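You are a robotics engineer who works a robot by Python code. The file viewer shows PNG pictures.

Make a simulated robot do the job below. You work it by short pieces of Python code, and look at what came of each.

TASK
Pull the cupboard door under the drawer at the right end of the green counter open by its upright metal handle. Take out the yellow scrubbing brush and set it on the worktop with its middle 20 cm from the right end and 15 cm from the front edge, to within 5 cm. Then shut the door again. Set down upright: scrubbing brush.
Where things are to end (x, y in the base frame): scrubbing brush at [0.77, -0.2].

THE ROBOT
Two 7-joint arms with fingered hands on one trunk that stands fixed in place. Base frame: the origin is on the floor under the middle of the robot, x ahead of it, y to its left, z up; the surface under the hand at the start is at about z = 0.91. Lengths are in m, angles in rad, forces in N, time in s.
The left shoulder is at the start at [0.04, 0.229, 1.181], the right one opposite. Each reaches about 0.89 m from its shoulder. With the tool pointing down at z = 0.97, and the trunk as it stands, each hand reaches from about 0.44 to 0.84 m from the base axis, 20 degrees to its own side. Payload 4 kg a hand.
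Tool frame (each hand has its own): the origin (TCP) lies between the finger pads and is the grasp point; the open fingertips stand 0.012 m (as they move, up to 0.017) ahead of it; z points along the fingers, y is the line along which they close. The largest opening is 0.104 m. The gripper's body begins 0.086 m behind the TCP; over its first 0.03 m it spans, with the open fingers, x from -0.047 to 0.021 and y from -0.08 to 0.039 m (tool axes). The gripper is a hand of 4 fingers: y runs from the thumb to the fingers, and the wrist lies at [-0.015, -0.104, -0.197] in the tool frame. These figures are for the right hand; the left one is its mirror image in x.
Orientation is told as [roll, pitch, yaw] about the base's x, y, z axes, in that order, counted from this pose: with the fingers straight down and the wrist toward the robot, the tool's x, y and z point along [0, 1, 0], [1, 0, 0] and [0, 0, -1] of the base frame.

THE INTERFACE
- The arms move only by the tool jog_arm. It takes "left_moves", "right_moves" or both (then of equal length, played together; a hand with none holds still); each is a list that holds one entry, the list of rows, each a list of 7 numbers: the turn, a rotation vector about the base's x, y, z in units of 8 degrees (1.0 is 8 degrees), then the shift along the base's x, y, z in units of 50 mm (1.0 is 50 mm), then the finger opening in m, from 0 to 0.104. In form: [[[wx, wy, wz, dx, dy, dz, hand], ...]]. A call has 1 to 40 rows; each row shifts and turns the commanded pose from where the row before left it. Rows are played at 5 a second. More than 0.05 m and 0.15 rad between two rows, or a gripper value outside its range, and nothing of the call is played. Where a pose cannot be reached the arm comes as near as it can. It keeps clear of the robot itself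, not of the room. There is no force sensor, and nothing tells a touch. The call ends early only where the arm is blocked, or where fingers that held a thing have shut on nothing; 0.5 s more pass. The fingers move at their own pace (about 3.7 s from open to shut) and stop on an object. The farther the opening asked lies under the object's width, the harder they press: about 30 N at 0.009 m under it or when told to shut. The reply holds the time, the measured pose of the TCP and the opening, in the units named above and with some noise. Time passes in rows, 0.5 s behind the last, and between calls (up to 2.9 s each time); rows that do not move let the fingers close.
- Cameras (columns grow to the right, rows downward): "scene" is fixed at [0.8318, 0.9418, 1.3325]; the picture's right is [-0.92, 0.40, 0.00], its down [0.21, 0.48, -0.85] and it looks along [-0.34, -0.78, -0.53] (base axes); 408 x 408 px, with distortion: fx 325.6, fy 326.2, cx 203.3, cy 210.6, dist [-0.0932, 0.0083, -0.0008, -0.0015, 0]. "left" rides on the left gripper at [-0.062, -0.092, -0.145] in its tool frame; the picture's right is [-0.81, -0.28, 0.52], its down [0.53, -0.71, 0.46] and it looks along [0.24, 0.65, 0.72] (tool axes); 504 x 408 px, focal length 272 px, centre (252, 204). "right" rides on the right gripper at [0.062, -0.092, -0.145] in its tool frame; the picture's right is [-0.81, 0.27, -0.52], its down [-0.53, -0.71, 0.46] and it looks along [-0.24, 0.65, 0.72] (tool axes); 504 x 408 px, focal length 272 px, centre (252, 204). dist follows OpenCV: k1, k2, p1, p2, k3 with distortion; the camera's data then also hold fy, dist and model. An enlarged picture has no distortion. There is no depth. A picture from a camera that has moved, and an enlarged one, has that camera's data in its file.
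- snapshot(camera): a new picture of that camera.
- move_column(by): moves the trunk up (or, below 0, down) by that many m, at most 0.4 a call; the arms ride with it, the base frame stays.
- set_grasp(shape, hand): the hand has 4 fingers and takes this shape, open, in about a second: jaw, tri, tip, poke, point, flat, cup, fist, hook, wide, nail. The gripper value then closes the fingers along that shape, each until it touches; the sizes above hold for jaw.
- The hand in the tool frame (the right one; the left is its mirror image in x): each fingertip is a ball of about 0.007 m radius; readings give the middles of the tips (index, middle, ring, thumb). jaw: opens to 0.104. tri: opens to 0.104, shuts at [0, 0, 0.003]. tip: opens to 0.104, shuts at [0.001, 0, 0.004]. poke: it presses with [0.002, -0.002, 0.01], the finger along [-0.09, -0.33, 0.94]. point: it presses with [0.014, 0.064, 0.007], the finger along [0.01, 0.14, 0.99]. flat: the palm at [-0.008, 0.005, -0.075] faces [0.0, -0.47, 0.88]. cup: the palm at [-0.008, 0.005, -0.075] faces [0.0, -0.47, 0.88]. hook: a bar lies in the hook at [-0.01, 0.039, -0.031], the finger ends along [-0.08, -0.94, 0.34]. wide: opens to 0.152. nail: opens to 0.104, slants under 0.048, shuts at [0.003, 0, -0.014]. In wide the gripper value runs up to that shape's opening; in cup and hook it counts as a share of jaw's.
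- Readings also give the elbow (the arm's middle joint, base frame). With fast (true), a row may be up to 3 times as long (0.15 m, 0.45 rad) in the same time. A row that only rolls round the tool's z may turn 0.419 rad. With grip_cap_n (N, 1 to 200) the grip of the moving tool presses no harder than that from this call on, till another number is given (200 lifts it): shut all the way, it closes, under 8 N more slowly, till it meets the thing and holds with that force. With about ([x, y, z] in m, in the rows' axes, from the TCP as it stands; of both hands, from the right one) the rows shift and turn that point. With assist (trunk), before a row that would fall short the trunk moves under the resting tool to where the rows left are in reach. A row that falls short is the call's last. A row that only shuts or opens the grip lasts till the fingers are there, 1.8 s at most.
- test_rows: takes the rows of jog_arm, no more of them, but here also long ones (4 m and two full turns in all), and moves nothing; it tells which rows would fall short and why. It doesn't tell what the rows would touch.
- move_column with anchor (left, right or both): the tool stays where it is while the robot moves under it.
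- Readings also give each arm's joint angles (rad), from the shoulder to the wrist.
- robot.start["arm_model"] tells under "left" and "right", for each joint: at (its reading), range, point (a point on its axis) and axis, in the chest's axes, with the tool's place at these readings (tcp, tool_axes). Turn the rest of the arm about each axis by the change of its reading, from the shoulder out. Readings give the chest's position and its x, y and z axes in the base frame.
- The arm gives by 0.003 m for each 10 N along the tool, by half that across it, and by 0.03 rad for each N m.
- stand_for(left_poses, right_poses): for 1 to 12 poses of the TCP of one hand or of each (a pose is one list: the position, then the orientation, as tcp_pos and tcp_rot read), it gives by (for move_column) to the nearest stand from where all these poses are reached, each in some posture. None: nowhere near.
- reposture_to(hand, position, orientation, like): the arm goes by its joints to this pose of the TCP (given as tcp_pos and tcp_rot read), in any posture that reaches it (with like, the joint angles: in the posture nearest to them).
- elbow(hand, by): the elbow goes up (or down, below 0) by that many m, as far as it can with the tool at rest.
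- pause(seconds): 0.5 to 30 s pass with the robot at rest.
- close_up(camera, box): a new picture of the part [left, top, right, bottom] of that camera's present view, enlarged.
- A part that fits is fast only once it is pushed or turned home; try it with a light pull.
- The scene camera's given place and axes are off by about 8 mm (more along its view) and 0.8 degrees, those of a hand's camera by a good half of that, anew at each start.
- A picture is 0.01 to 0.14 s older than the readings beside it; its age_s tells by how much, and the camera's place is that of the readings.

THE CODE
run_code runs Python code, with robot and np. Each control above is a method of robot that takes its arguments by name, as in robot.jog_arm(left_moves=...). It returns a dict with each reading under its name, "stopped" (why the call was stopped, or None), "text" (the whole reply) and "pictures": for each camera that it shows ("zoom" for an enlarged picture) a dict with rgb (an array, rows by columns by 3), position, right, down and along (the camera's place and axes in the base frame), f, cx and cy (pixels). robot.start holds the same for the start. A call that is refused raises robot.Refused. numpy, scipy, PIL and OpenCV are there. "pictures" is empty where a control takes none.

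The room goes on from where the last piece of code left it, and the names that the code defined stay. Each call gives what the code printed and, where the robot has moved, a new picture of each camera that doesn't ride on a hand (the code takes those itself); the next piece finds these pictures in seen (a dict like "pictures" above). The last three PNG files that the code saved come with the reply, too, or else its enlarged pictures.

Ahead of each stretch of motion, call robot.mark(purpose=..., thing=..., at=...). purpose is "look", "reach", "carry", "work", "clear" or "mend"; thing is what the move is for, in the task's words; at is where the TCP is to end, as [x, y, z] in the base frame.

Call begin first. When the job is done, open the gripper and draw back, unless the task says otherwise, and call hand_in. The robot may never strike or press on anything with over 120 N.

Request:
begin()

```text
The code runs in /workdir/runs/start0.
time: 0.0
left_tcp_pos: [0.4672, 0.2795, 1.1872]
left_tcp_rot: [0.005, 0.001, 0.003]
left_gripper_width: 0.1036
left_shape: jaw
left_fingertips: [[-0.0057, 0.0585, 0.0029], [0.0114, 0.0581, 0.0042], [0.0279, 0.0601, 0.0004], [0.0, -0.0586, 0.0013]]
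left_joint angles: [1.388, 0.988, -0.609, 2.133, 1.3, -1.96, 0.876]
left_elbow: [0.2443, 0.5084, 1.1716]
right_tcp_pos: [0.6147, -0.1446, 1.1333]
right_tcp_rot: [-0.001, 0.001, -0.001]
right_gripper_width: 0.1037
right_shape: jaw
right_fingertips: [[0.006, 0.0585, 0.0033], [-0.0098, 0.0595, 0.0034], [-0.0281, 0.0592, -0.0001], [0.0003, -0.0596, 0.0022]]
right_joint angles: [1.614, 0.599, -1.169, 1.695, -2.065, 1.651, -2.171]
right_elbow: [0.3369, -0.3988, 1.2067]
trunk travel left (down, up): [-0.387, 0.12]
chest position: [0.0164, -0.0046, 1.1823]
chest axes: [[0.9999, 0.0002, -0.0143], [-0.0002, 1.0, 0.0045], [0.0143, -0.0045, 0.9999]]
at 0 s; pictures: scene
```

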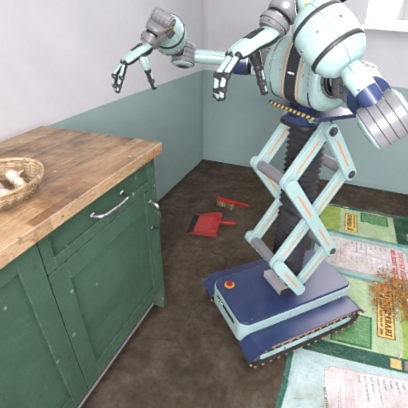

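```python
import json, os
from PIL import Image
s=robot.start
print(s.keys())
print(json.dumps(s['arm_model']))
p=s['pictures']['scene']
print({k:v for k,v in p.items() if k!='rgb'})
def save(p,name,scale=1):
    im=Image.fromarray(np.asarray(p['rgb']).astype(np.uint8))
    if scale!=1: im=im.resize((int(im.width*scale),int(im.height*scale)),Image.LANCZOS)
    im.save(name)
L0=robot.snapshot(camera='left')['pictures']['left']
R0=robot.snapshot(camera='right')['pictures']['right']
Z0=robot.close_up(camera='scene',box=[0,110,204,314])['pictures']
print(Z0.keys())
Z0=Z0['zoom']
for q in (L0,R0,Z0): print({k:v for k,v in q.items() if k!='rgb'}, q['rgb'].shape)
save(L0,'L0.png',2);save(R0,'R0.png',2);save(Z0,'Z0.png')
```

```text
dict_keys(['stopped', 'text', 'time', 'left_tcp_pos', 'left_tcp_rot', 'left_gripper_width', 'left_shape', 'left_fingertips', 'left_joint angles', 'left_elbow', 'right_tcp_pos', 'right_tcp_rot', 'right_gripper_width', 'right_shape', 'right_fingertips', 'right_joint angles', 'right_elbow', 'trunk travel left (down, up)', 'chest position', 'chest axes', 'pictures', 'arm_model'])
{"left": {"at": [1.38701, 0.98855, -0.60912, 2.13297, 1.30027, -1.96018, 0.87685], "range": [[-1.15192, 2.96706], [-0.40143, 2.56563], [-2.56563, 2.56563], [0.03491, 2.51327], [-2.86234, 2.86234], [-2.00713, 2.00713], [-3.00197, 3.00197]], "point": [[0.0231, 0.1632, -0.001], [0.0231, 0.2342, -0.0013], [0.0791, 0.3205, -0.0113], [0.2284, 0.5123, -0.0124], [0.2751, 0.4572, 0.0644], [0.3238, 0.3052, 0.2078], [0.358, 0.3051, 0.1648]], "axis": [[-0.0001, -1.0, 0.0045], [0.1687, 0.0044, 0.9857], [-0.542, -0.8348, 0.0965], [0.5786, -0.454, -0.6776], [-0.2267, 0.7085, -0.6683], [-0.6003, -0.642, -0.477], [-0.6236, 0.0022, 0.7818]], "slides": [false, false, false, false, false, false, false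], "tcp": [0.4336, 0.2896, 0.0136], "tool_axes": [[-0.001, 1.0, -0.0037], [0.9996, 0.0011, 0.0275], [0.0275, -0.0037, -0.9996]]}, "right": {"at": [1.6153, 0.59917, -1.16989, 1.69524, -2.06542, 1.65161, -2.17102], "range": [[-1.15192, 2.96706], [-0.40143, 2.56563], [-2.56563, 2.56563], [0.03491, 2.51327], [-2.86234, 2.86234], [-2.00713, 2.00713], [-3.00197, 3.00197]], "point": [[0.0231, -0.1526, 0.0004], [0.0231, -0.2236, 0.0007], [0.1083, -0.2819, 0.006], [0.3222, -0.3947, 0.031], [0.3882, -0.3254, 0.0752], [0.4717, -0.1481, 0.1625], [0.5061, -0.1486, 0.1196]], "axis": [[-0.0001, -1.0, 0.0045], [0.0588, -0.0045, -0.9983], [0.8243, -0.5638, 0.051], [-0.2738, -0.3182, 0.9076], [0.3893, 0.8263, 0.4071], [-0.6441, 0.5601, -0.5209], [0.6249, -0.0075, -0.7807]], "slides": [false, false, false, false, false, false, false], "tcp": [0.5819, -0.135, -0.0317], "tool_axes": [[0.0002, 1.0, -0.0094], [0.9996, 0.0, 0.0292], [0.0292, -0.0094, -0.9995]]}}
{'position': array([0.8318, 0.9418, 1.3325]), 'right': array([-0.9157,  0.4018,  0.    ]), 'down': array([ 0.2111,  0.4812, -0.8508]), 'along': array([-0.3419, -0.7791, -0.5254]), 'f': 325.6, 'cx': 203.3, 'cy': 210.6, 'fy': 326.2, 'dist': array([-0.0932,  0.0083, -0.0008, -0.0015,  0.    ]), 'model': 'radial', 'age_s': 0.097}
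dict_keys(['zoom'])
{'position': array([0.3751, 0.2143, 1.3317]), 'right': array([-0.2739, -0.8076, -0.5223]), 'down': array([-0.7144,  0.5345, -0.4518]), 'along': array([ 0.644 ,  0.2494, -0.7233]), 'f': 271.7, 'cx': 252.0, 'cy': 204.0, 'age_s': 0.024} (408, 504, 3)
{'position': array([ 0.5227, -0.0833,  1.2776]), 'right': array([ 0.2739, -0.8099,  0.5187]), 'down': array([-0.7136, -0.5328, -0.455 ]), 'along': array([ 0.6449, -0.2455, -0.7238]), 'f': 271.7, 'cx': 252.0, 'cy': 204.0, 'age_s': 0.041} (408, 504, 3)
{'position': array([0.8318, 0.9418, 1.3325]), 'right': array([-0.9157,  0.4018,  0.    ]), 'down': array([ 0.2111,  0.4812, -0.8508]), 'along': array([-0.3419, -0.7791, -0.5254]), 'f': 621.9, 'cx': 406.5, 'cy': 200.6, 'age_s': 0.097} (408, 408, 3)
at 0 s; pictures: L0.png, R0.png, Z0.png
```

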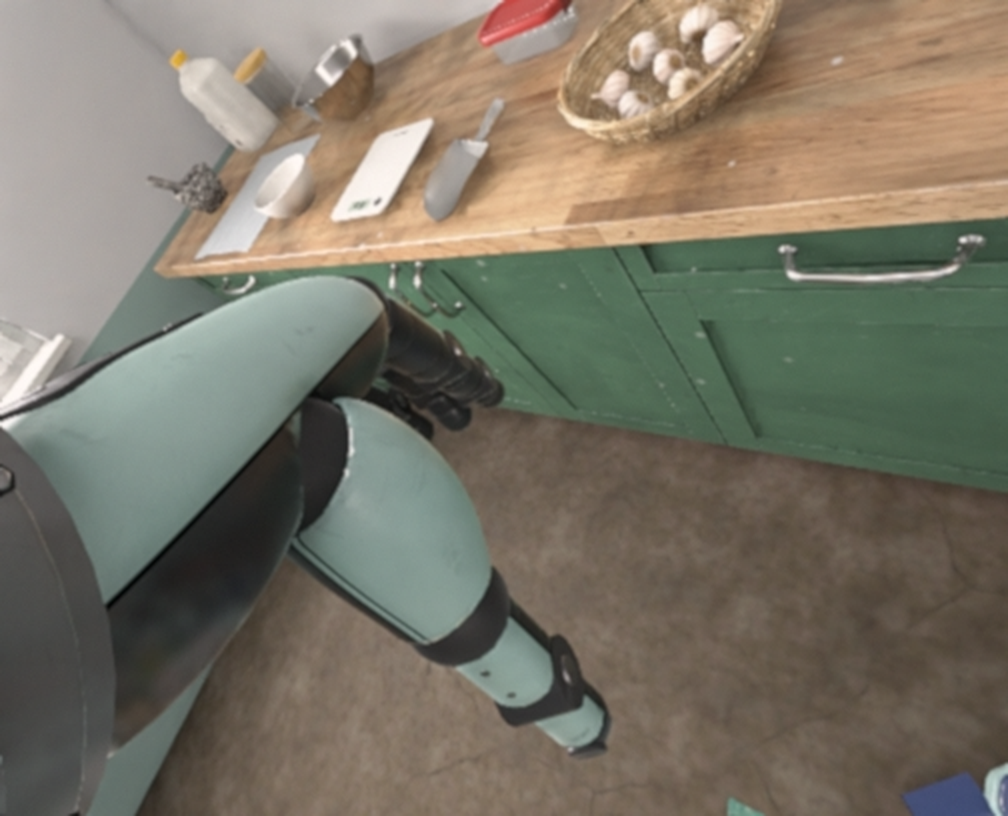

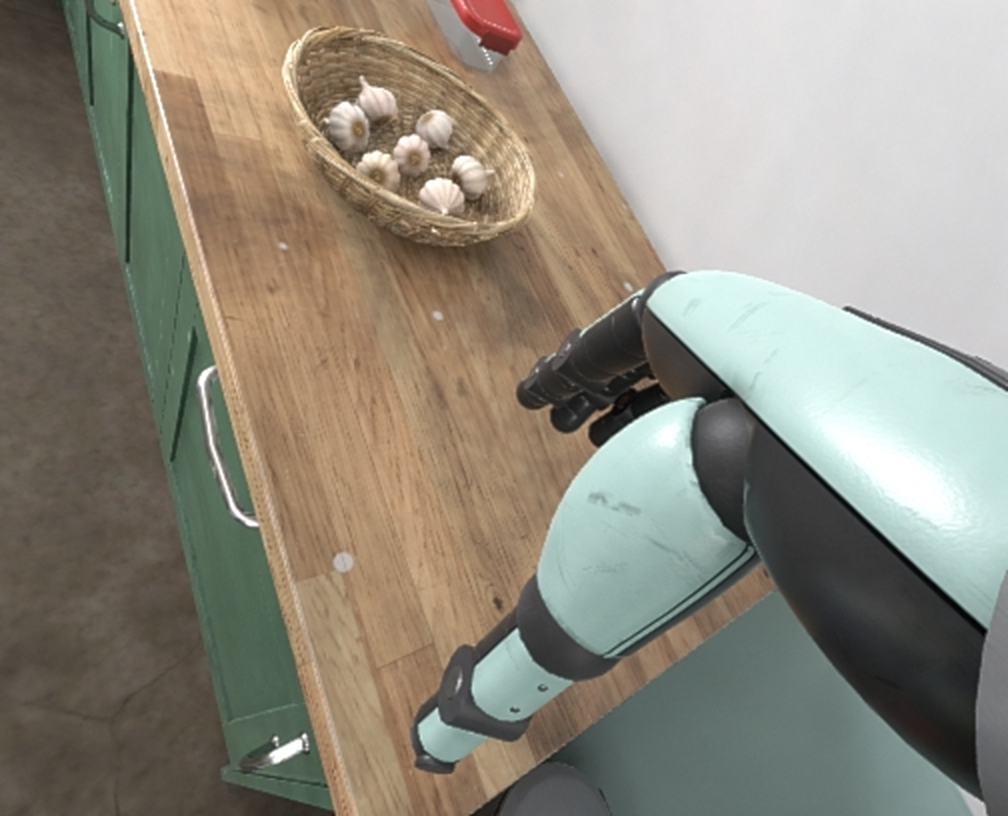

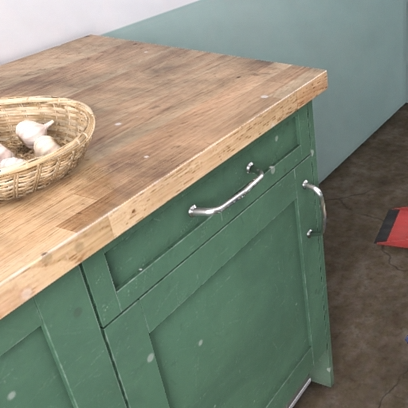

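```python
import cv2
from scipy.spatial.transform import Rotation as Rot
def ray(p,u,v):
    if 'dist' in p and p.get('dist') is not None:
        K=np.array([[p['f'],0,p['cx']],[0,p['fy'],p['cy']],[0,0,1]])
        x,y=cv2.undistortPoints(np.array([[[u,v]]],float),K,np.array(p['dist']))[0,0]
    else:
        x,y=(u-p['cx'])/p['f'],(v-p['cy'])/p['f']
    d=np.array(p['along'])+x*np.array(p['right'])+y*np.array(p['down'])
    return np.array(p['position']),d/np.linalg.norm(d)
def onplane(p,u,v,ax,val):
    o,d=ray(p,u,v); return o+d*(val-o[ax])/d[ax]
def tri(*obs):
    A=np.zeros((3,3));b=np.zeros(3);rs=[]
    for p,u,v in obs:
        o,d=ray(p,u,v);M=np.eye(3)-np.outer(d,d);A+=M;b+=M@o;rs.append((o,M))
    X=np.linalg.solve(A,b)
    return X,[round(float(np.linalg.norm(M@(X-o))),4) for o,M in rs]
def proj(p,X):
    d=np.array(X)-p['position'];z=d@p['along'];x=d@p['right']/z;y=d@p['down']/z
    if 'dist' in p and p.get('dist') is not None:
        k1,k2,p1,p2,k3=p['dist'];r2=x*x+y*y;s=1+k1*r2+k2*r2*r2
        x,y=x*s+2*p1*x*y+p2*(r2+2*x*x),y*s+p1*(r2+2*y*y)+2*p2*x*y
    return np.array([p['cx']+p['f']*x,p['cy']+p.get('fy',p['f'])*y])
np.set_printoptions(precision=4,suppress=True,linewidth=150)
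def zoom(cam,box,name=None,scale=2):
    z=robot.close_up(camera=cam,box=box)['pictures']['zoom']
    if name: save(z,name,scale)
    return z
Z1=zoom('scene',[80,130,180,230],'Z1.png')
Z2=zoom('scene',[30,200,238,408],'Z2.png')
Z3=zoom('right',[90,320,198,408],'Z3.png')
print(Z1['rgb'].shape,Z3['rgb'].shape)
```

```text
(408, 408, 3) (408, 504, 3)
at 0 s; pictures: Z1.png, Z2.png, Z3.png
```

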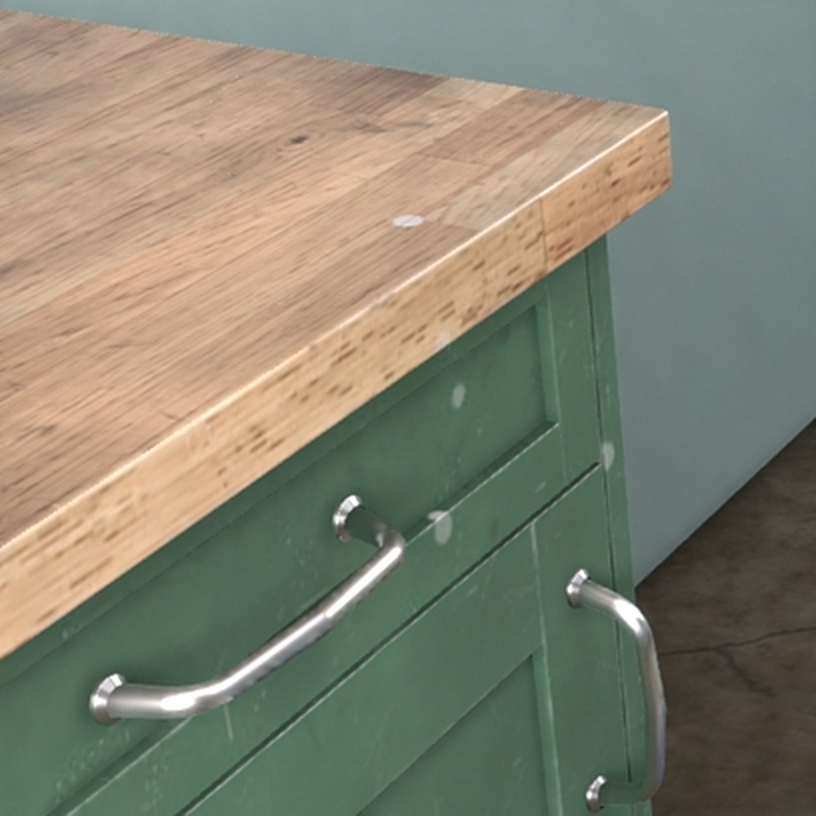

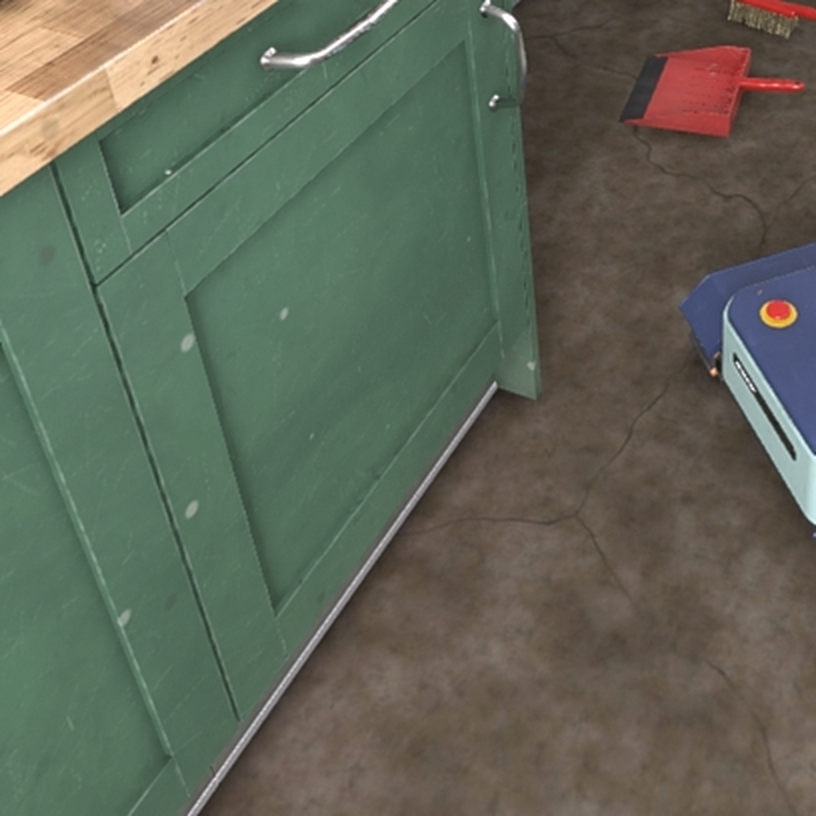

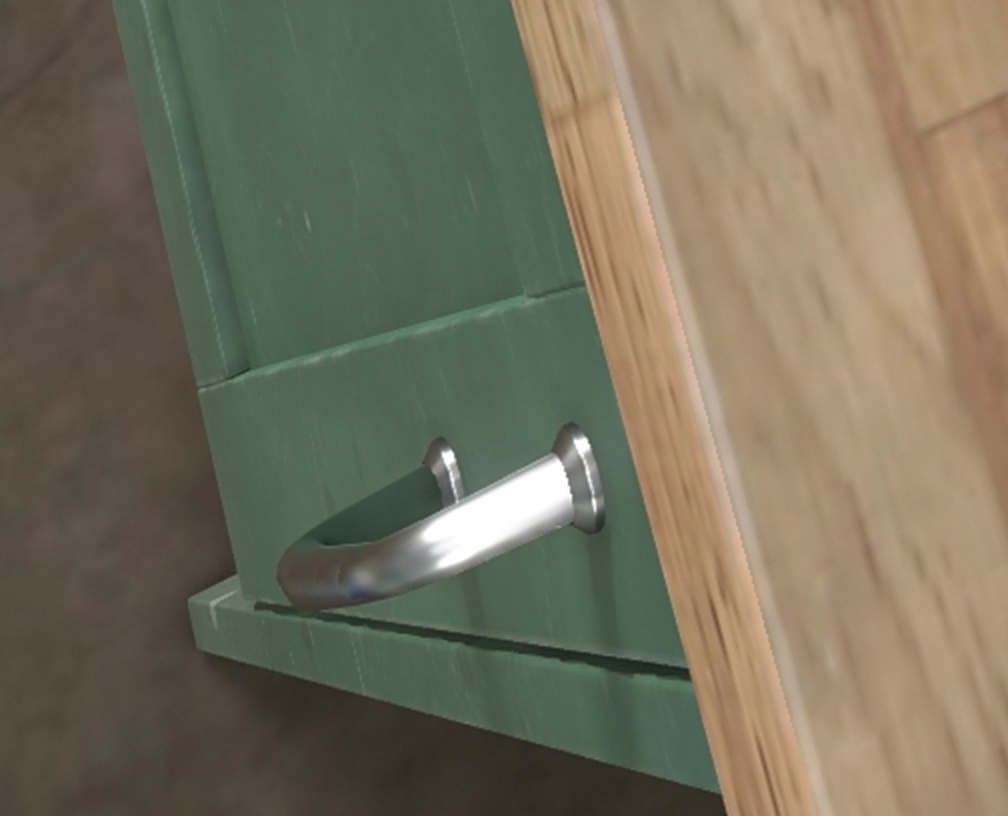

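```python
h=lambda p,u,v:(p,u/2,v/2)
print('top foot',tri(h(Z1,577,589),h(Z3,582,477)))
print('low foot',tri(h(Z1,595,794),h(Z3,444,478)))
print('white spot',tri(h(Z1,408,221),h(R0,343,562)))
print('drawer left foot',tri(h(Z1,106,700),h(L0,787,249)))
print('drawer right foot',tri(h(Z1,346,518),h(L0,972,242)))
print('door top left',tri(h(Z2,97,286),h(L0,640,290)))
print('door bottom left',tri(h(Z2,239,722),h(L0,727,444)))
print('panel top left',tri(h(Z2,186,296),h(L0,699,320)))
print('panel bot left',tri(h(Z2,276,615),h(L0,757,438)))
print('side floor',tri(h(Z2,541,397),h(Z3,197,648)))
print('spot2',tri((Z0,146,156),h(R0,283,246),h(L0,732,163)))
print('spot3',tri((Z0,118,124),h(R0,437,316),h(L0,837,61)))
print('corner',onplane(*h(Z1,667,111),2,0.91))
print('edge',onplane(*h(Z1,0,548),2,0.91), onplane(*h(R0,133,0),2,0.91),onplane(*h(R0,357,816),2,0.91),onplane(*h(L0,1008,184),2,0.91),onplane(*h(L0,155,268),2,0.91))
print('end',onplane(*h(R0,470,816),2,0.91),onplane(*h(R0,775,592),2,0.91))
S0=s['pictures']['scene']
Z4=zoom('scene',[190,220,378,408],'Z4.png')
Z5=zoom('scene',[170,0,408,300],'Z5.png')
```

```text
top foot (array([ 0.5703, -0.2264,  0.6489]), [0.0079, 0.0079])
low foot (array([ 0.5712, -0.2253,  0.5194]), [0.0073, 0.0073])
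white spot (array([ 0.649 , -0.1387,  0.9016]), [0.0087, 0.0087])
drawer left foot (array([0.8133, 0.0132, 0.7883]), [0.0077, 0.0077])
drawer right foot (array([ 0.6967, -0.1002,  0.7869]), [0.0078, 0.0078])
door top left (array([0.9662, 0.1605, 0.7132]), [0.0052, 0.0052])
door bottom left (array([0.9734, 0.1585, 0.128 ]), [0.0043, 0.0043])
panel top left (array([0.915 , 0.1122, 0.6407]), [0.005, 0.005])
panel bot left (array([0.9185, 0.105 , 0.1948]), [0.0038, 0.0038])
side floor (array([ 0.5317, -0.2746, -0.0525]), [0.006, 0.006])
spot2 (array([0.8611, 0.028 , 0.9073]), [0.0078, 0.0054, 0.0034])
spot3 (array([ 0.8949, -0.1113,  0.9079]), [0.0086, 0.0059, 0.0032])
corner [ 0.5053 -0.1923  0.91  ]
edge [0.8336 0.1194 0.91  ] [1.0188 0.2699 0.91  ] [ 0.5334 -0.2133  0.91  ] [ 0.6577 -0.0829  0.91  ] [1.9348 1.1936 0.91  ]
end [ 0.5535 -0.2825  0.91  ] [ 0.8432 -0.5759  0.91  ]
at 0 s; pictures: Z4.png, Z5.png
```

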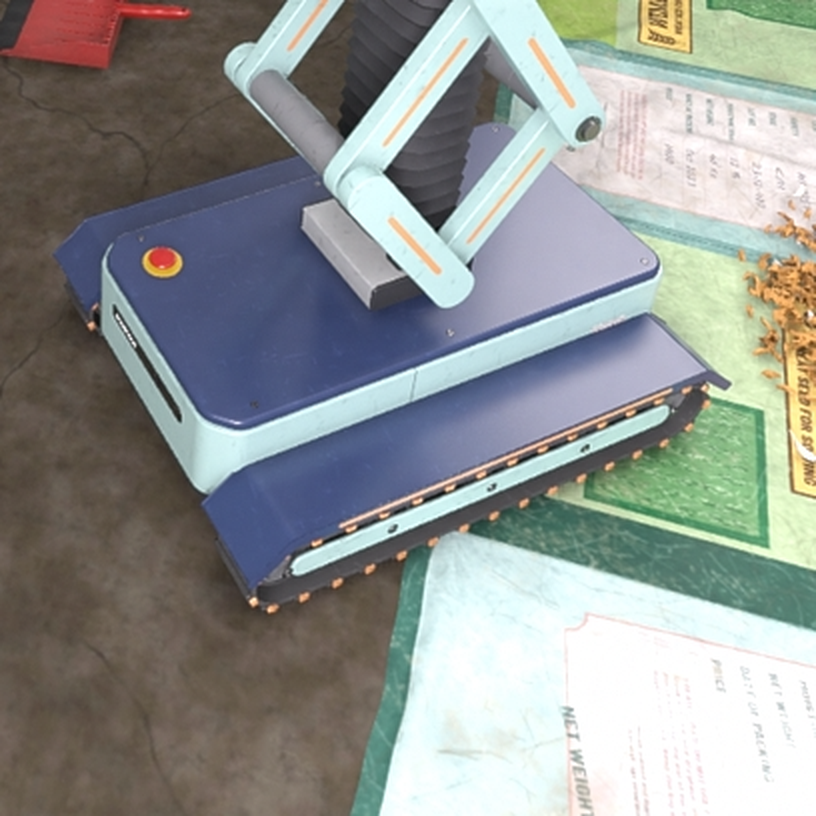

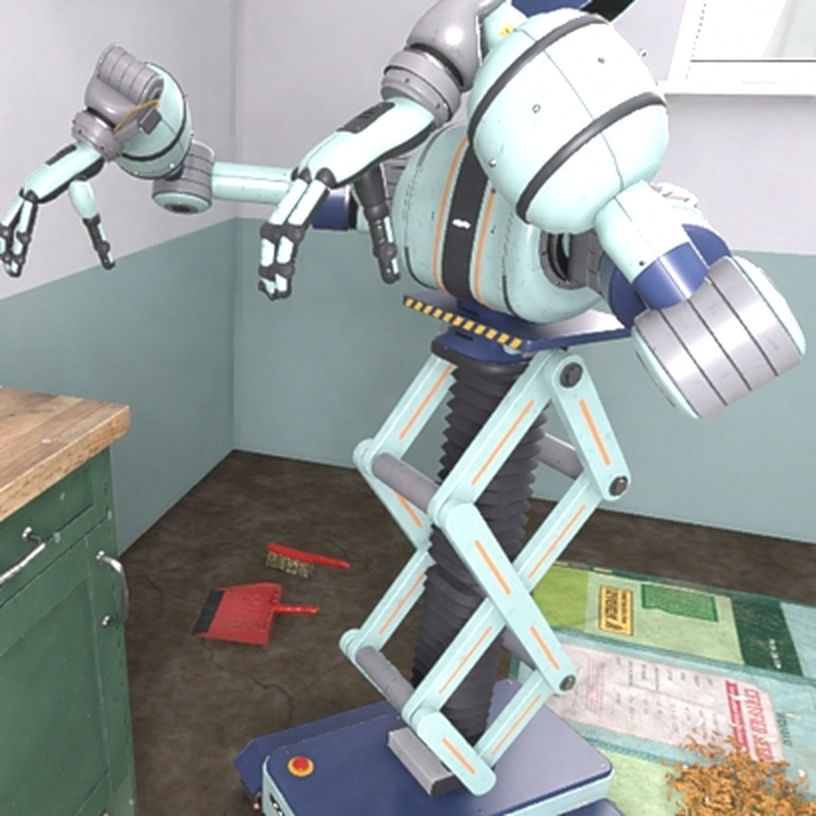

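```python
R00=np.array([[0,1,0],[1,0,0],[0,0,-1.]]).T
def rpy2R(r): return Rot.from_euler('xyz',r).as_matrix()@R00
def R2rpy(R): return Rot.from_matrix(R@R00.T).as_euler('xyz')
def Rz(a): return Rot.from_euler('z',a,degrees=True).as_matrix()
def Ry(a): return Rot.from_euler('y',a,degrees=True).as_matrix()
def Rx(a): return Rot.from_euler('x',a,degrees=True).as_matrix()
def Lside(yaw,pitch=0):
    R=np.array([[0,0,-1],[0,1,0],[1,0,0.]]).T
    return Rz(yaw)@Ry(pitch)@R
H=np.array([0.968,0.158,0]); th=44.3
B=np.array([0.545,-0.198,0.59])
def doorpose(a,rel,pitch=0):
    return H+Rz(-a)@(B-H), Lside(th-90-a+rel,pitch)
for rel in (0,15,30):
  for pitch in (0,20):
    for amax in (60,70,80,90):
        ps=[]
        for a in np.linspace(0,amax,6):
            p_,R_=doorpose(a,rel,pitch); ps.append([*map(float,p_),*map(float,R2rpy(R_))])
        r=robot.stand_for(left_poses=ps)
        print(rel,pitch,amax,r['text'][:200].replace('\n',' | '))
for nm,(u,v),z in (('track front left',(262,610),0.0),('track front right',(92,325),0.03),('track rear',(665,440),0)):
    print(nm,onplane(*h(Z4,u,v),2,z))
for z in (0.1,0.15,0.2,0.25):
    print(z,onplane(*h(Z4,105,265),2,z),onplane(*h(Z4,200,420),2,z),onplane(*h(Z4,203,502),2,z),onplane(*h(Z4,53,255),2,z),onplane(*h(Z4,250,592),2,z))
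```

```text
0 0 60 by: None
0 0 70 by: None
0 0 80 by: None
0 0 90 by: None
0 20 60 by: None
0 20 70 by: None
0 20 80 by: None
0 20 90 by: None
15 0 60 by: None
15 0 70 by: None
15 0 80 by: None
15 0 90 by: None
15 20 60 by: None
15 20 70 by: None
15 20 80 by: None
15 20 90 by: None
30 0 60 by: None
30 0 70 by: None
30 0 80 by: None
30 0 90 by: None
30 20 60 by: None
30 20 70 by: None
30 20 80 by: None
30 20 90 by: None
track front left [0.2944 0.2671 0.    ]
track front right [ 0.3035 -0.1458  0.03  ]
track rear [-0.2685  0.2755  0.    ]
0.1 [ 0.273  -0.1735  0.1   ] [0.2793 0.0915 0.1   ] [0.3285 0.1867 0.1   ] [ 0.3277 -0.2174  0.1   ] [0.3357 0.2964 0.1   ]
0.15 [ 0.2957 -0.1283  0.15  ] [0.3017 0.126  0.15  ] [0.3489 0.2173 0.15  ] [ 0.3481 -0.1703  0.15  ] [0.3559 0.3226 0.15  ]
0.2 [ 0.3184 -0.083   0.2   ] [0.3241 0.1605 0.2   ] [0.3693 0.248  0.2   ] [ 0.3686 -0.1233  0.2   ] [0.376  0.3488 0.2   ]
0.25 [ 0.341  -0.0378  0.25  ] [0.3466 0.195  0.25  ] [0.3897 0.2786 0.25  ] [ 0.389  -0.0763  0.25  ] [0.3961 0.3749 0.25  ]
at 0 s; pictures: scene
```

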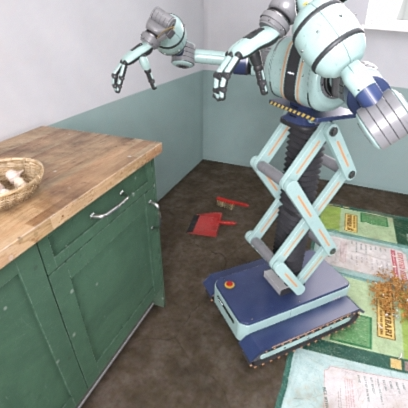

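```python
from scipy.optimize import least_squares
AM=s['arm_model']
def rotm(ax,a):
    K=np.array([[0,-ax[2],ax[1]],[ax[2],0,-ax[0]],[-ax[1],ax[0],0]]);return np.eye(3)+np.sin(a)*K+(1-np.cos(a))*K@K
for k in AM:
    AM[k]['ax']=[np.array(a)/np.linalg.norm(a) for a in AM[k]['axis']]
    AM[k]['pt']=np.array(AM[k]['point'])
    U,_,Vt=np.linalg.svd(np.array(AM[k]['tool_axes']).T);AM[k]['R']=U@Vt
CH0=np.array(s['chest position']);CA0=np.array(s['chest axes']).T
def fk(hand,q,ch=CH0,ca=CA0):
    m=AM[hand];R=np.eye(3);t=np.zeros(3);pts=[];axs=[]
    for i in range(7):
        pts.append(ch+ca@(R@m['pt'][i]+t));axs.append(ca@R@m['ax'][i])
        Ri=rotm(m['ax'][i],q[i]-m['at'][i]);ti=m['pt'][i]-Ri@m['pt'][i]
        t=R@ti+t;R=R@Ri
    return ch+ca@(R@np.array(m['tcp'])+t),ca@R@m['R'],np.array(pts),np.array(axs)
for k in ('left','right'):
    p_,R_,pts,axs=fk(k,s[k+'_joint angles']);print(p_,s[k+'_tcp_pos'],R2rpy(R_));print(pts); print((pts-p_)@R_)
for a in (0,30,60,75,90):
  for pitch in (0,25):
    out=[]
    for rel in (-30,-15,0,15,30,45,60):
        p_,R_=doorpose(a,rel,pitch)
        r=robot.stand_for(left_poses=[[*map(float,p_),*map(float,R2rpy(R_))]])
        out.append(r.get('by'))
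    print(a,pitch,p_,out)
print(r)
```

```text
[0.4502 0.2848 1.1915] [0.4672, 0.2795, 1.1872] [ 0.0011 -0.0146  0.0001]
[[0.0395 0.1586 1.1817]
 [0.0394 0.2296 1.1817]
 [0.0953 0.3159 1.1714]
 [0.2447 0.5077 1.1691]
 [0.2923 0.4522 1.2451]
 [0.3429 0.2996 1.3871]
 [0.3765 0.2997 1.3437]]
[[-0.1262 -0.4108  0.0036]
 [-0.0552 -0.4108  0.0037]
 [ 0.0311 -0.3551  0.015 ]
 [ 0.2229 -0.2058  0.0196]
 [ 0.1675 -0.157  -0.0557]
 [ 0.015  -0.1044 -0.1972]
 [ 0.015  -0.0714 -0.1533]]
[ 0.5978 -0.1391  1.1413] [0.6147, -0.1446, 1.1333] [-0.0035 -0.014   0.0006]
[[ 0.0395 -0.1572  1.1817]
 [ 0.0396 -0.2282  1.1817]
 [ 0.1248 -0.2865  1.1854]
 [ 0.3391 -0.3993  1.2065]
 [ 0.4058 -0.3303  1.2501]
 [ 0.4906 -0.1534  1.3371]
 [ 0.5243 -0.1536  1.2937]]
[[-0.0179 -0.5577 -0.0481]
 [-0.0889 -0.5577 -0.0479]
 [-0.1473 -0.4724 -0.0502]
 [-0.2603 -0.2579 -0.068 ]
 [-0.1914 -0.1906 -0.1108]
 [-0.0149 -0.1045 -0.1972]
 [-0.015  -0.0713 -0.1533]]
0 0 [ 0.545 -0.198  0.59 ] [None, None, None, None, None, None, None]
0 25 [ 0.545 -0.198  0.59 ] [-0.3, -0.3, -0.3, -0.3, None, None, None]
30 0 [0.4237 0.0612 0.59  ] [-0.2, -0.2, -0.2, -0.2, None, None, None]
30 25 [0.4237 0.0612 0.59  ] [-0.2, -0.1, -0.1, -0.2, None, None, None]
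60 0 [0.4482 0.3463 0.59  ] [None, -0.3, -0.3, -0.3, -0.3, -0.2, -0.2]
60 25 [0.4482 0.3463 0.59  ] [-0.3, -0.3, -0.3, -0.3, -0.2, -0.1, -0.1]
75 0 [0.5146 0.4744 0.59  ] [None, None, None, None, None, -0.3, -0.3]
75 25 [0.5146 0.4744 0.59  ] [None, None, None, None, -0.3, -0.3, -0.3]
90 0 [0.612 0.581 0.59 ] [None, None, None, None, None, None, None]
90 25 [0.612 0.581 0.59 ] [None, None, None, None, None, None, None]
{'stopped': None, 'text': 'by: None', 'by': None, 'pictures': {}}
at 0 s; pictures: scene
```

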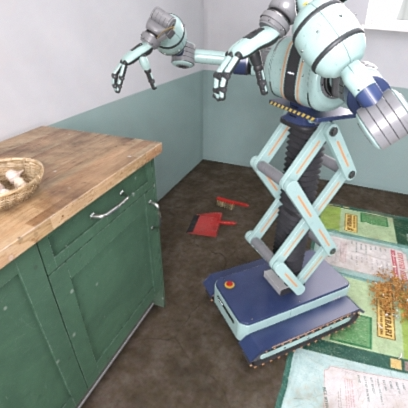

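```python
def FK(hand,q,dz=0):
    p_,R_,pts,axs=fk(hand,q)
    o=np.array([0,0,dz])
    return CA0@(p_+o),CA0@R_,(pts+o)@CA0.T
def wrist(hand,p,R): return p+R@np.array([-0.015 if hand=='right' else 0.015,-0.104,-0.197])
def shoulder(hand,dz): return CA0@np.array([0.04,0.229 if hand=='left' else -0.229,1.1817+dz])
for dz in (-0.3,-0.35,-0.38):
  for pitch in (15,25):
    for rel in (10,20):
        print(dz,pitch,rel,[round(float(np.linalg.norm(wrist('left',*doorpose(a,rel,pitch))-shoulder('left',dz))),3) for a in (0,15,30,45,60,70,75,80)])
def cur(r,hand): return np.array(r[hand+'_tcp_pos']),rpy2R(r[hand+'_tcp_rot'])
def rows_from(poses,grips):
    rows=[]
    for (p0,Ra),(p1,Rb),g in zip(poses[:-1],poses[1:],grips):
        w=Rot.from_matrix(Rb@Ra.T).as_rotvec()/np.radians(8)
        rows.append([*map(float,w),*map(float,(p1-p0)/0.05),float(g)])
    return rows
def interp(A,Bp,t):
    return A[0]+(Bp[0]-A[0])*t, Rot.from_rotvec(Rot.from_matrix(Bp[1]@A[1].T).as_rotvec()*t).as_matrix()@A[1]
up=np.array([0,0,0.35])
g0=doorpose(0,15,25)
pre=(g0[0]-0.10*Rz(th-90+15)[:,0]+np.array([0,0,0.03]),g0[1])
poses=[cur(s,'left'),(pre[0]+up,pre[1])]+[(doorpose(a,15,25)[0]+up,doorpose(a,15,25)[1]) for a in range(0,80,5)]
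r=robot.test_rows(left_moves=[rows_from(poses,[0.06]*40)])
print(r)
```

```text
-0.3 15 10 [0.544, 0.396, 0.324, 0.378, 0.518, 0.629, 0.687, 0.745]
-0.3 15 20 [0.571, 0.412, 0.316, 0.351, 0.486, 0.599, 0.658, 0.718]
-0.3 25 10 [0.537, 0.383, 0.302, 0.353, 0.495, 0.609, 0.667, 0.726]
-0.3 25 20 [0.565, 0.4, 0.295, 0.326, 0.464, 0.579, 0.639, 0.699]
-0.35 15 10 [0.523, 0.367, 0.286, 0.346, 0.495, 0.611, 0.67, 0.73]
-0.35 15 20 [0.551, 0.383, 0.278, 0.316, 0.462, 0.58, 0.641, 0.702]
-0.35 25 10 [0.519, 0.357, 0.268, 0.324, 0.475, 0.593, 0.653, 0.713]
-0.35 25 20 [0.547, 0.375, 0.26, 0.294, 0.443, 0.562, 0.623, 0.685]
-0.38 15 10 [0.512, 0.351, 0.266, 0.329, 0.484, 0.602, 0.662, 0.722]
-0.38 15 20 [0.541, 0.368, 0.257, 0.298, 0.45, 0.57, 0.632, 0.694]
-0.38 25 10 [0.51, 0.344, 0.25, 0.31, 0.466, 0.585, 0.646, 0.706]
-0.38 25 20 [0.539, 0.362, 0.242, 0.278, 0.432, 0.554, 0.616, 0.678]
{'stopped': None, 'text': 'left hand would fall short: row 1, 2 (row 1: joint 6, 7 at its end (1 is at the shoulder); short by 0.097 m and 0.314 rad; another posture of the arm reaches the last pose; with assist the robot looks for a place from which the rows are in reach)\nleft fingertips at the last pose, as now bent (base frame): [[0.567, 0.454, 0.942], [0.57, 0.46, 0.926], [0.574, 0.47, 0.913], [0.456, 0.489, 0.937]]', 'left hand would fall short': 'row 1, 2 (row 1: joint 6, 7 at its end (1 is at the shoulder); short by 0.097 m and 0.314 rad; another posture of the arm reaches the last pose; with assist the robot looks for a place from which the rows are in reach)', 'left fingertips at the last pose, as now bent (base frame)': [[0.567, 0.454, 0.942], [0.57, 0.46, 0.926], [0.574, 0.47, 0.913], [0.456, 0.489, 0.937]], 'pictures': {}}
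at 0 s; pictures: scene
```

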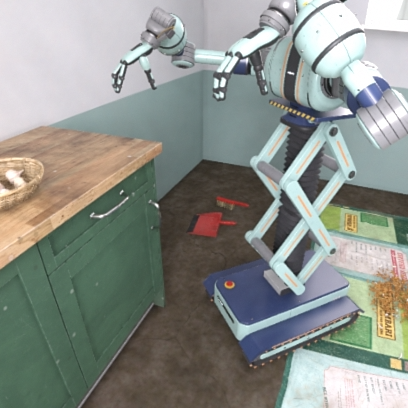

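```python
def wrap(a): return (a+np.pi)%(2*np.pi)-np.pi
def sub1(ax,p,q):
    p=p-ax*(ax@p);q=q-ax*(ax@q);return np.arctan2(ax@np.cross(p,q),p@q)
def euler3(a1,a2,a3,R):
    # R = rot(a1,t1) rot(a2,t2) rot(a3,t3)
    v=R@a3; c=a1@v
    A=a1@a3-(a1@a2)*(a2@a3);Bc=a1@np.cross(a2,a3);C=c-(a1@a2)*(a2@a3)
    n=np.hypot(A,Bc)
    out=[]
    for sg in (1,-1):
        t2=np.arctan2(Bc,A)+sg*np.arccos(np.clip(C/n,-1,1))
        t1=sub1(a1,rotm(a2,t2)@a3,v)
        M=(rotm(a1,t1)@rotm(a2,t2)).T@R
        t3=sub1(a3,a2,M@a2)
        out.append(np.array([t1,t2,t3]))
    return out
CAi=np.linalg.inv(CA0)
def IK(hand,p,R,dz,psi):
    m=AM[hand];ax=m['ax'];pt=m['pt'];at=np.array(m['at']);rg=np.array(m['range'])
    pc=CAi@(CAi@p-np.array([0,0,dz])-CH0);Rc=CAi@CAi@R
    Rt=Rc@m['R'].T
    W=pc+Rt@(pt[5]-np.array(m['tcp']));S=pt[1]
    d=np.linalg.norm(W-S)
    u=pt[5]-pt[3];v=S-pt[3];a=ax[3]
    up_=u-a*(a@u);vp=v-a*(a@v);dp2=d*d-(a@(u-v))**2
    c=(up_@up_+vp@vp-dp2)/(2*np.linalg.norm(up_)*np.linalg.norm(vp))
    if abs(c)>1: return []
    t0=sub1(a,u,v)
    t4=max([wrap(t0+sg*np.arccos(c)+at[3]) for sg in (1,-1)],key=lambda x:x if x<2.9 else -9)-at[3]
    R4=rotm(a,t4);W0=pt[3]+R4@u
    def frame(w,e):
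        w=w/np.linalg.norm(w);e=e-w*(w@e);e/=np.linalg.norm(e);return np.array([w,e,np.cross(w,e)]).T
    n=(W-S)/d
    sgn=1 if hand=='left' else -1
    e=rotm(n,sgn*np.radians(psi))@np.array([0,0,-1.])   # 0: elbow down, 90: out to its side
    Rs=frame(W-S,e)@frame(W0-S,pt[3]-S).T
    out=[];mid=rg.mean(1)
    for t123 in euler3(ax[0],ax[1],ax[2],Rs):
        for t567 in euler3(ax[4],ax[5],ax[6],(Rs@R4).T@Rt):
            q=at+np.r_[t123,t4,t567];q=wrap(q-mid)+mid
            mg=np.minimum(q-rg[:,0],rg[:,1]-q)
            out.append((mg.min(),q))
    out.sort(key=lambda x:-x[0])
    return out
for psi in (50,60,70,80): print(psi,IK('left',*cur(s,'left'),0,psi)[0],IK('right',*cur(s,'right'),0,psi)[0])
for a in (0,15,30,45,60,70):
    for psi in (30,60,90,120):
        o=IK('left',*doorpose(a,15,25),-0.3,psi)
        print(a,psi,[(round(m_,2),np.round(q,2)) for m_,q in o[:2]], FK('left',o[0][1],-0.3)[2][3],FK('left',o[0][1],-0.3)[2][5])
```

```text
50 (np.float64(-0.02937605951705713), array([ 1.3269,  0.9258, -0.5115,  2.1299, -1.8868,  2.0365, -2.2876])) (np.float64(0.09005663527048569), array([ 1.3338,  0.4187, -0.7313,  1.6901, -2.3788,  1.9171, -2.3773]))
60 (np.float64(0.12293228370158449), array([ 1.4819,  1.045 , -0.7359,  2.1299, -1.7953,  1.8842, -2.242 ])) (np.float64(0.19032346459972516), array([ 1.4355,  0.5046, -0.8984,  1.6901, -2.2408,  1.8168, -2.2819]))
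70 (np.float64(0.2782983156778718), array([ 1.73  ,  1.1375, -1.0513,  2.1299, -1.7141,  1.7288, -2.2123])) (np.float64(0.3016712033409066), array([ 1.5575,  0.5733, -1.0828,  1.6901, -2.1159,  1.7055, -2.2032]))
80 (np.float64(0.38334476869669976), array([ 2.0811,  1.1829, -1.4688,  2.1299, -1.6386,  1.5717, -2.1955])) (np.float64(0.4214556426685263), array([ 1.6976,  0.6207, -1.2834,  1.6901, -2.0011,  1.5857, -2.1395]))
0 30 [(np.float64(0.13), array([ 0.6 , -0.27, -1.22,  1.36,  2.4 ,  1.55, -0.52])), (np.float64(0.13), array([ 0.6 , -0.27, -1.22,  1.36, -0.74, -1.55,  2.62]))] [0.2387 0.1064 0.6165] [ 0.3325 -0.1933  0.6598]
0 60 [(np.float64(0.08), array([ 0.91, -0.22, -1.57,  1.36, -0.32, -1.73,  2.92])), (np.float64(0.04), array([ 0.91, -0.22, -1.57,  1.36,  2.82,  1.73, -0.22]))] [0.3105 0.1225 0.6768] [ 0.3326 -0.1933  0.6598]
0 90 [(np.float64(-0.02), array([ 1.23, -0.27, -1.91,  1.36,  0.14, -1.76, -3.02])), (np.float64(-0.14), array([ 1.23, -0.27, -1.91,  1.36, -3.01,  1.76,  0.12]))] [0.3531 0.1066 0.7605] [ 0.3326 -0.1933  0.6598]
0 120 [(np.float64(-0.02), array([ 1.53, -0.42, -2.23,  1.36, -2.57,  1.64,  0.44])), (np.float64(-0.02), array([ 1.53, -0.42, -2.23,  1.36,  0.58, -1.64, -2.7 ]))] [0.3549 0.0629 0.8451] [ 0.3325 -0.1933  0.6597]
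15 30 [(np.float64(0.45), array([ 0.37,  0.22, -1.18,  2.07, -0.67, -1.41,  2.38])), (np.float64(0.4), array([ 0.37,  0.22, -1.18,  2.07,  2.47,  1.41, -0.76]))] [0.1809 0.2742 0.5649] [ 0.2633 -0.0168  0.6598]
15 60 [(np.float64(0.23), array([ 0.8 ,  0.3 , -1.6 ,  2.07, -0.44, -1.66,  2.77])), (np.float64(0.17), array([ 0.8 ,  0.3 , -1.6 ,  2.07,  2.7 ,  1.66, -0.37]))] [0.2917 0.2984 0.6437] [ 0.2633 -0.0169  0.6598]
15 90 [(np.float64(-0.06), array([ 1.24,  0.2 , -2.  ,  2.07, -0.13, -1.8 , -3.06])), (np.float64(-0.15), array([ 1.24,  0.2 , -2.  ,  2.07,  3.01,  1.8 ,  0.08]))] [0.3702 0.2666 0.7529] [ 0.2633 -0.0169  0.6598]
15 120 [(np.float64(0.23), array([ 1.59, -0.05, -2.33,  2.07,  0.22, -1.78, -2.58])), (np.float64(-0.06), array([ 1.59, -0.05, -2.33,  2.07, -2.92,  1.77,  0.56]))] [0.3952 0.1873 0.8632] [ 0.2633 -0.0169  0.6597]
30 30 [(np.float64(0.11), array([-0.16,  0.53, -0.56,  2.4 , -0.23, -0.83,  1.89])), (np.float64(-0.05), array([ 2.98,  2.61,  2.58,  2.4 , -0.23, -0.83,  1.89]))] [0.0247 0.387  0.5774] [0.2421 0.1715 0.6598]
30 60 [(np.float64(0.11), array([ 0.29,  0.85, -1.09,  2.4 ,  2.68,  1.  , -0.65])), (np.float64(0.11), array([ 0.29,  0.85, -1.09,  2.4 , -0.46, -1.  ,  2.49]))] [0.1318 0.4685 0.6492] [0.242  0.1715 0.6598]
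30 90 [(np.float64(0.11), array([ 1.02,  0.89, -1.9 ,  2.4 ,  2.61,  1.24, -0.16])), (np.float64(0.02), array([ 1.02,  0.89, -1.9 ,  2.4 , -0.53, -1.24,  2.98]))] [0.2486 0.4761 0.7471] [0.242  0.1715 0.6597]
30 120 [(np.float64(0.07), array([ 1.54,  0.61, -2.5 ,  2.4 ,  2.67,  1.49,  0.29])), (np.float64(0.07), array([ 1.54,  0.61, -2.5 ,  2.4 , -0.47, -1.49, -2.85]))] [0.3436 0.4078 0.845 ] [0.242  0.1715 0.6597]
45 30 [(np.float64(0.26), array([-0.34,  0.33,  0.28,  2.26, -1.96,  0.94, -2.58])), (np.float64(0.26), array([-0.34,  0.33,  0.28,  2.26,  1.18, -0.94,  0.56]))] [-0.0335  0.3481  0.5701] [0.2703 0.3589 0.6599]
45 60 [(np.float64(0.26), array([-0.43,  0.78,  0.07,  2.26, -1.99,  0.49, -2.29])), (np.float64(0.26), array([-0.43,  0.78,  0.07,  2.26,  1.15, -0.49,  0.85]))] [-0.0262  0.4706  0.6508] [0.2703 0.3589 0.6599]
45 90 [(np.float64(0.26), array([-0.35,  1.23, -0.28,  2.26, -0.06, -0.15,  2.29])), (np.float64(-0.22), array([-0.35,  1.23, -0.28,  2.26,  3.09,  0.15, -0.85]))] [0.0362 0.5484 0.7587] [0.2704 0.3589 0.6598]
45 120 [(np.float64(0.05), array([ 1.66,  1.38, -2.51,  2.26,  1.99,  0.5 ,  0.47])), (np.float64(0.05), array([ 1.66,  1.38, -2.51,  2.26, -1.16, -0.5 , -2.67]))] [0.1369 0.5605 0.8649] [0.2702 0.3589 0.6597]
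60 30 [(np.float64(0.62), array([-0.04,  0.52,  0.49,  1.71,  1.65, -1.39,  0.13])), (np.float64(-0.01), array([-0.04,  0.52,  0.49,  1.71, -1.49,  1.39, -3.01]))] [0.0624 0.41   0.5897] [0.3461 0.5327 0.6598]
60 60 [(np.float64(0.8), array([-0.22,  0.87,  0.24,  1.71,  2.02, -0.99,  0.02])), (np.float64(-0.12), array([-0.22,  0.87,  0.24,  1.71, -1.12,  0.99, -3.13]))] [0.0314 0.4948 0.6659] [0.3461 0.5326 0.6598]
60 90 [(np.float64(0.26), array([-0.28,  1.25, -0.07,  1.71,  2.6 , -0.69, -0.35])), (np.float64(0.21), array([-0.28,  1.25, -0.07,  1.71, -0.54,  0.69,  2.79]))] [0.0487 0.5521 0.7678] [0.3461 0.5326 0.6597]
60 120 [(np.float64(0.15), array([ 1.71,  1.47, -2.41,  1.71,  0.32,  0.64,  2.12])), (np.float64(0.04), array([ 1.71,  1.47, -2.41,  1.71, -2.82, -0.64, -1.02]))] [0.1095 0.5664 0.868 ] [0.3461 0.5326 0.6597]
70 30 [(np.float64(0.36), array([ 0.33,  0.71,  0.33,  1.1 ,  1.75, -1.65, -0.18])), (np.float64(0.04), array([ 0.33,  0.71,  0.33,  1.1 , -1.4 ,  1.65,  2.97]))] [0.1577 0.4583 0.649 ] [0.4206 0.635  0.6598]
70 60 [(np.float64(0.62), array([ 0.28,  0.97, -0.08,  1.1 ,  2.19, -1.38, -0.28])), (np.float64(0.15), array([ 0.28,  0.97, -0.08,  1.1 , -0.95,  1.38,  2.86]))] [0.1328 0.5086 0.7003] [0.4206 0.6349 0.6598]
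70 90 [(np.float64(0.37), array([ 0.5 ,  1.21, -0.74,  1.1 , -0.44,  1.2 ,  2.63])), (np.float64(0.17), array([ 0.5 ,  1.21, -0.74,  1.1 ,  2.7 , -1.2 , -0.51]))] [0.1383 0.5409 0.7689] [0.4206 0.6349 0.6598]
70 120 [(np.float64(0.61), array([ 1.3 ,  1.27, -1.96,  1.1 ,  0.11,  1.15,  2.33])), (np.float64(-0.17), array([ 1.3 ,  1.27, -1.96,  1.1 , -3.03, -1.15, -0.81]))] [0.1727 0.5465 0.8364] [0.4206 0.6349 0.6598]
at 0 s; pictures: none, as the robot has not moved
```

```python
for dz in (-0.2,-0.25,-0.3,-0.32):
    for psi in (40,75,100):
        o=IK('right',*cur(s,'right'),dz,psi)
        if o: print(dz,psi,round(o[0][0],2),np.round(o[0][1],2),FK('right',o[0][1],dz)[2][3])
def relf(a): 
    return float(np.interp(a,[0,20,30,40,50,60,70,75],[-12,-12,-9,-3,5,14,24,29]))
for pitch in (15,25):
  for dz in (-0.3,):
    for a in (0,10,20,30,40,50,60,70):
      for psi in (45,70):
        o=[x for x in IK('left',*doorpose(a,relf(a),pitch),dz,psi) if x[1][5]<0]
        print(pitch,a,psi,round(o[0][0],2),np.round(o[0][1],2), FK('left',o[0][1],dz)[2][3],FK('left',o[0][1],dz)[2][5])
for pitch in (15,20,25,30):
    ps=[]
    for a in (0,10,20,30,40,50,60,70):
        p_,R_=doorpose(a,relf(a),pitch); ps.append([*map(float,p_),*map(float,R2rpy(R_))])
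    print(pitch,robot.stand_for(left_poses=ps)['by'])
```

```text
-0.2 40 -0.08 [ 1.77  0.19 -0.57  1.19 -2.45  2.09 -2.63] [ 0.385  -0.2813  1.0663]
-0.2 75 0.21 [ 2.03  0.4  -1.17  1.19 -1.88  1.8  -2.42] [ 0.3457 -0.3413  1.1302]
-0.2 100 0.46 [ 2.28  0.44 -1.64  1.19 -1.52  1.54 -2.39] [ 0.3052 -0.3521  1.1852]
-0.25 40 -0.05 [ 1.92  0.13 -0.58  0.97 -2.47  2.06 -2.71] [ 0.3695 -0.2624  1.0661]
-0.25 75 0.19 [ 2.13  0.31 -1.17  0.97 -1.87  1.82 -2.54] [ 0.3352 -0.3105  1.1141]
-0.25 100 0.4 [ 2.33  0.34 -1.63  0.97 -1.48  1.61 -2.52] [ 0.3004 -0.3195  1.1555]
-0.3 40 0.04 [ 2.11  0.05 -0.58  0.63 -2.51  1.97 -2.84] [ 0.3378 -0.2328  1.0752]
-0.3 75 0.19 [ 2.25  0.16 -1.18  0.63 -1.89  1.81 -2.72] [ 0.3166 -0.2606  1.1012]
-0.3 100 0.33 [ 2.38  0.18 -1.62  0.63  1.67 -1.68  0.44] [ 0.2954 -0.266   1.1237]
-0.32 40 0.14 [ 2.25 -0.03 -0.58  0.33  0.6  -1.87  0.21] [ 0.3069 -0.207   1.0924]
-0.32 75 0.22 [ 2.32  0.03 -1.18  0.33  1.22 -1.79  0.28] [ 0.2997 -0.2164  1.1009]
-0.32 100 0.3 [ 2.39  0.04 -1.61  0.33  1.65 -1.71  0.29] [ 0.2924 -0.2182  1.1083]
15 0 45 0.29 [ 0.67  0.05 -1.32  1.59 -0.61 -1.06  2.72] [0.2677 0.2155 0.6119] [ 0.3529 -0.0895  0.6266]
15 0 70 -0.02 [ 0.96  0.08 -1.66  1.59 -0.44 -1.22  3.02] [0.3317 0.2224 0.6787] [ 0.3529 -0.0895  0.6266]
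15 10 45 0.45 [ 0.51  0.36 -1.23  1.95 -0.53 -0.87  2.56] [0.2204 0.3206 0.5954] [0.3193 0.0211 0.6266]
15 10 70 0.06 [ 0.88  0.41 -1.64  1.95 -0.53 -1.06  2.95] [0.3015 0.3347 0.6688] [0.3193 0.0211 0.6266]
15 20 45 0.37 [ 0.23  0.6  -0.91  2.14 -0.2  -0.53  2.17] [0.135  0.4014 0.596 ] [0.3054 0.1358 0.6266]
15 20 70 0.18 [ 0.67  0.75 -1.42  2.14 -0.56 -0.68  2.82] [0.2212 0.4385 0.6684] [0.3054 0.1358 0.6266]
15 30 45 0.33 [-0.12  0.65 -0.4   2.19  0.94 -0.41  1.  ] [0.0423 0.4252 0.5997] [0.3018 0.2451 0.6266]
15 30 70 0.33 [ 0.19  0.95 -0.85  2.19 -0.13 -0.21  2.29] [0.1103 0.4937 0.6715] [0.3018 0.2451 0.6266]
15 40 45 0.41 [-0.28  0.58  0.02  2.1   1.61 -0.72  0.36] [-0.0019  0.4177  0.5996] [0.3064 0.3491 0.6266]
15 40 70 0.41 [-0.22  0.95 -0.26  2.1   1.95 -0.33  0.2 ] [0.0323 0.5012 0.674 ] [0.3064 0.3491 0.6266]
15 50 45 0.61 [-0.25  0.59  0.26  1.9   1.85 -1.    0.17] [0.0062 0.4245 0.6029] [0.3214 0.4488 0.6266]
15 50 70 0.61 [-0.32  0.92  0.03  1.9   2.25 -0.67 -0.06] [0.0132 0.5022 0.6781] [0.3214 0.4488 0.6266]
15 60 45 0.79 [-0.11  0.67  0.33  1.59  1.99 -1.21  0.03] [0.0472 0.4491 0.6182] [0.3497 0.5437 0.6266]
15 60 70 0.48 [-0.2   0.96  0.08  1.59  2.39 -0.95 -0.18] [0.0402 0.511  0.687 ] [0.3496 0.5437 0.6266]
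15 70 45 0.62 [ 0.16  0.79  0.23  1.15  2.08 -1.39 -0.13] [0.1149 0.4763 0.6522] [0.3903 0.6311 0.6266]
15 70 70 0.38 [ 0.14  1.02 -0.13  1.15  2.48 -1.2  -0.3 ] [0.1047 0.5173 0.7038] [0.3903 0.631  0.6266]
25 0 45 0.43 [ 0.71  0.03 -1.3   1.63 -0.41 -1.18  2.49] [0.2789 0.2073 0.6217] [ 0.3579 -0.0974  0.6598]
25 0 70 0.18 [ 1.01  0.06 -1.62  1.63 -0.24 -1.29  2.82] [0.3411 0.2175 0.6924] [ 0.3579 -0.0974  0.6598]
25 10 45 0.52 [ 0.56  0.33 -1.21  1.99 -0.32 -1.04  2.31] [0.2358 0.3118 0.602 ] [0.3228 0.0125 0.6598]
25 10 70 0.28 [ 0.93  0.39 -1.61  1.99 -0.29 -1.16  2.72] [0.3139 0.3286 0.6811] [0.3228 0.0125 0.6598]
25 20 45 0.31 [ 0.3   0.59 -0.92  2.21 -0.03 -0.76  1.95] [0.154  0.3977 0.5999] [0.3074 0.1267 0.6598]
25 20 70 0.31 [ 0.74  0.73 -1.42  2.21 -0.27 -0.82  2.52] [0.2375 0.4353 0.6791] [0.3073 0.1267 0.6598]
25 30 45 0.24 [-0.06  0.67 -0.42  2.27  0.68 -0.61  1.2 ] [0.0587 0.4302 0.6033] [0.3027 0.2359 0.6598]
25 30 70 0.24 [ 0.27  0.97 -0.88  2.27  0.16 -0.43  1.97] [0.1255 0.4978 0.6817] [0.3027 0.2358 0.6598]
25 40 45 0.32 [-0.25  0.62  0.02  2.19  1.34 -0.79  0.56] [0.0068 0.4265 0.6042] [0.3066 0.3398 0.6598]
25 40 70 0.32 [-0.19  0.99 -0.25  2.19  1.39 -0.39  0.7 ] [0.04   0.5095 0.6849] [0.3066 0.3398 0.6597]
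25 50 45 0.52 [-0.25  0.62  0.27  2.    1.66 -1.02  0.27] [0.0086 0.4327 0.6085] [0.3213 0.4395 0.6598]
25 50 70 0.52 [-0.33  0.96  0.08  2.    1.96 -0.65  0.15] [0.0138 0.5105 0.6896] [0.3213 0.4395 0.6597]
25 60 45 0.8 [-0.12  0.7   0.36  1.7   1.83 -1.2   0.08] [0.0444 0.4556 0.6239] [0.3494 0.5344 0.6598]
25 60 70 0.67 [-0.24  1.    0.14  1.7   2.19 -0.9  -0.08] [0.0352 0.5184 0.6987] [0.3494 0.5344 0.6598]
25 70 45 0.66 [ 0.12  0.81  0.27  1.28  1.93 -1.35 -0.1 ] [0.1057 0.4816 0.6558] [0.39   0.6218 0.6598]
25 70 70 0.54 [ 0.08  1.06 -0.06  1.28  2.33 -1.12 -0.25] [0.093  0.5255 0.7146] [0.39   0.6218 0.6598]
15 None
20 None
25 None
30 None
at 0 s; pictures: scene
```

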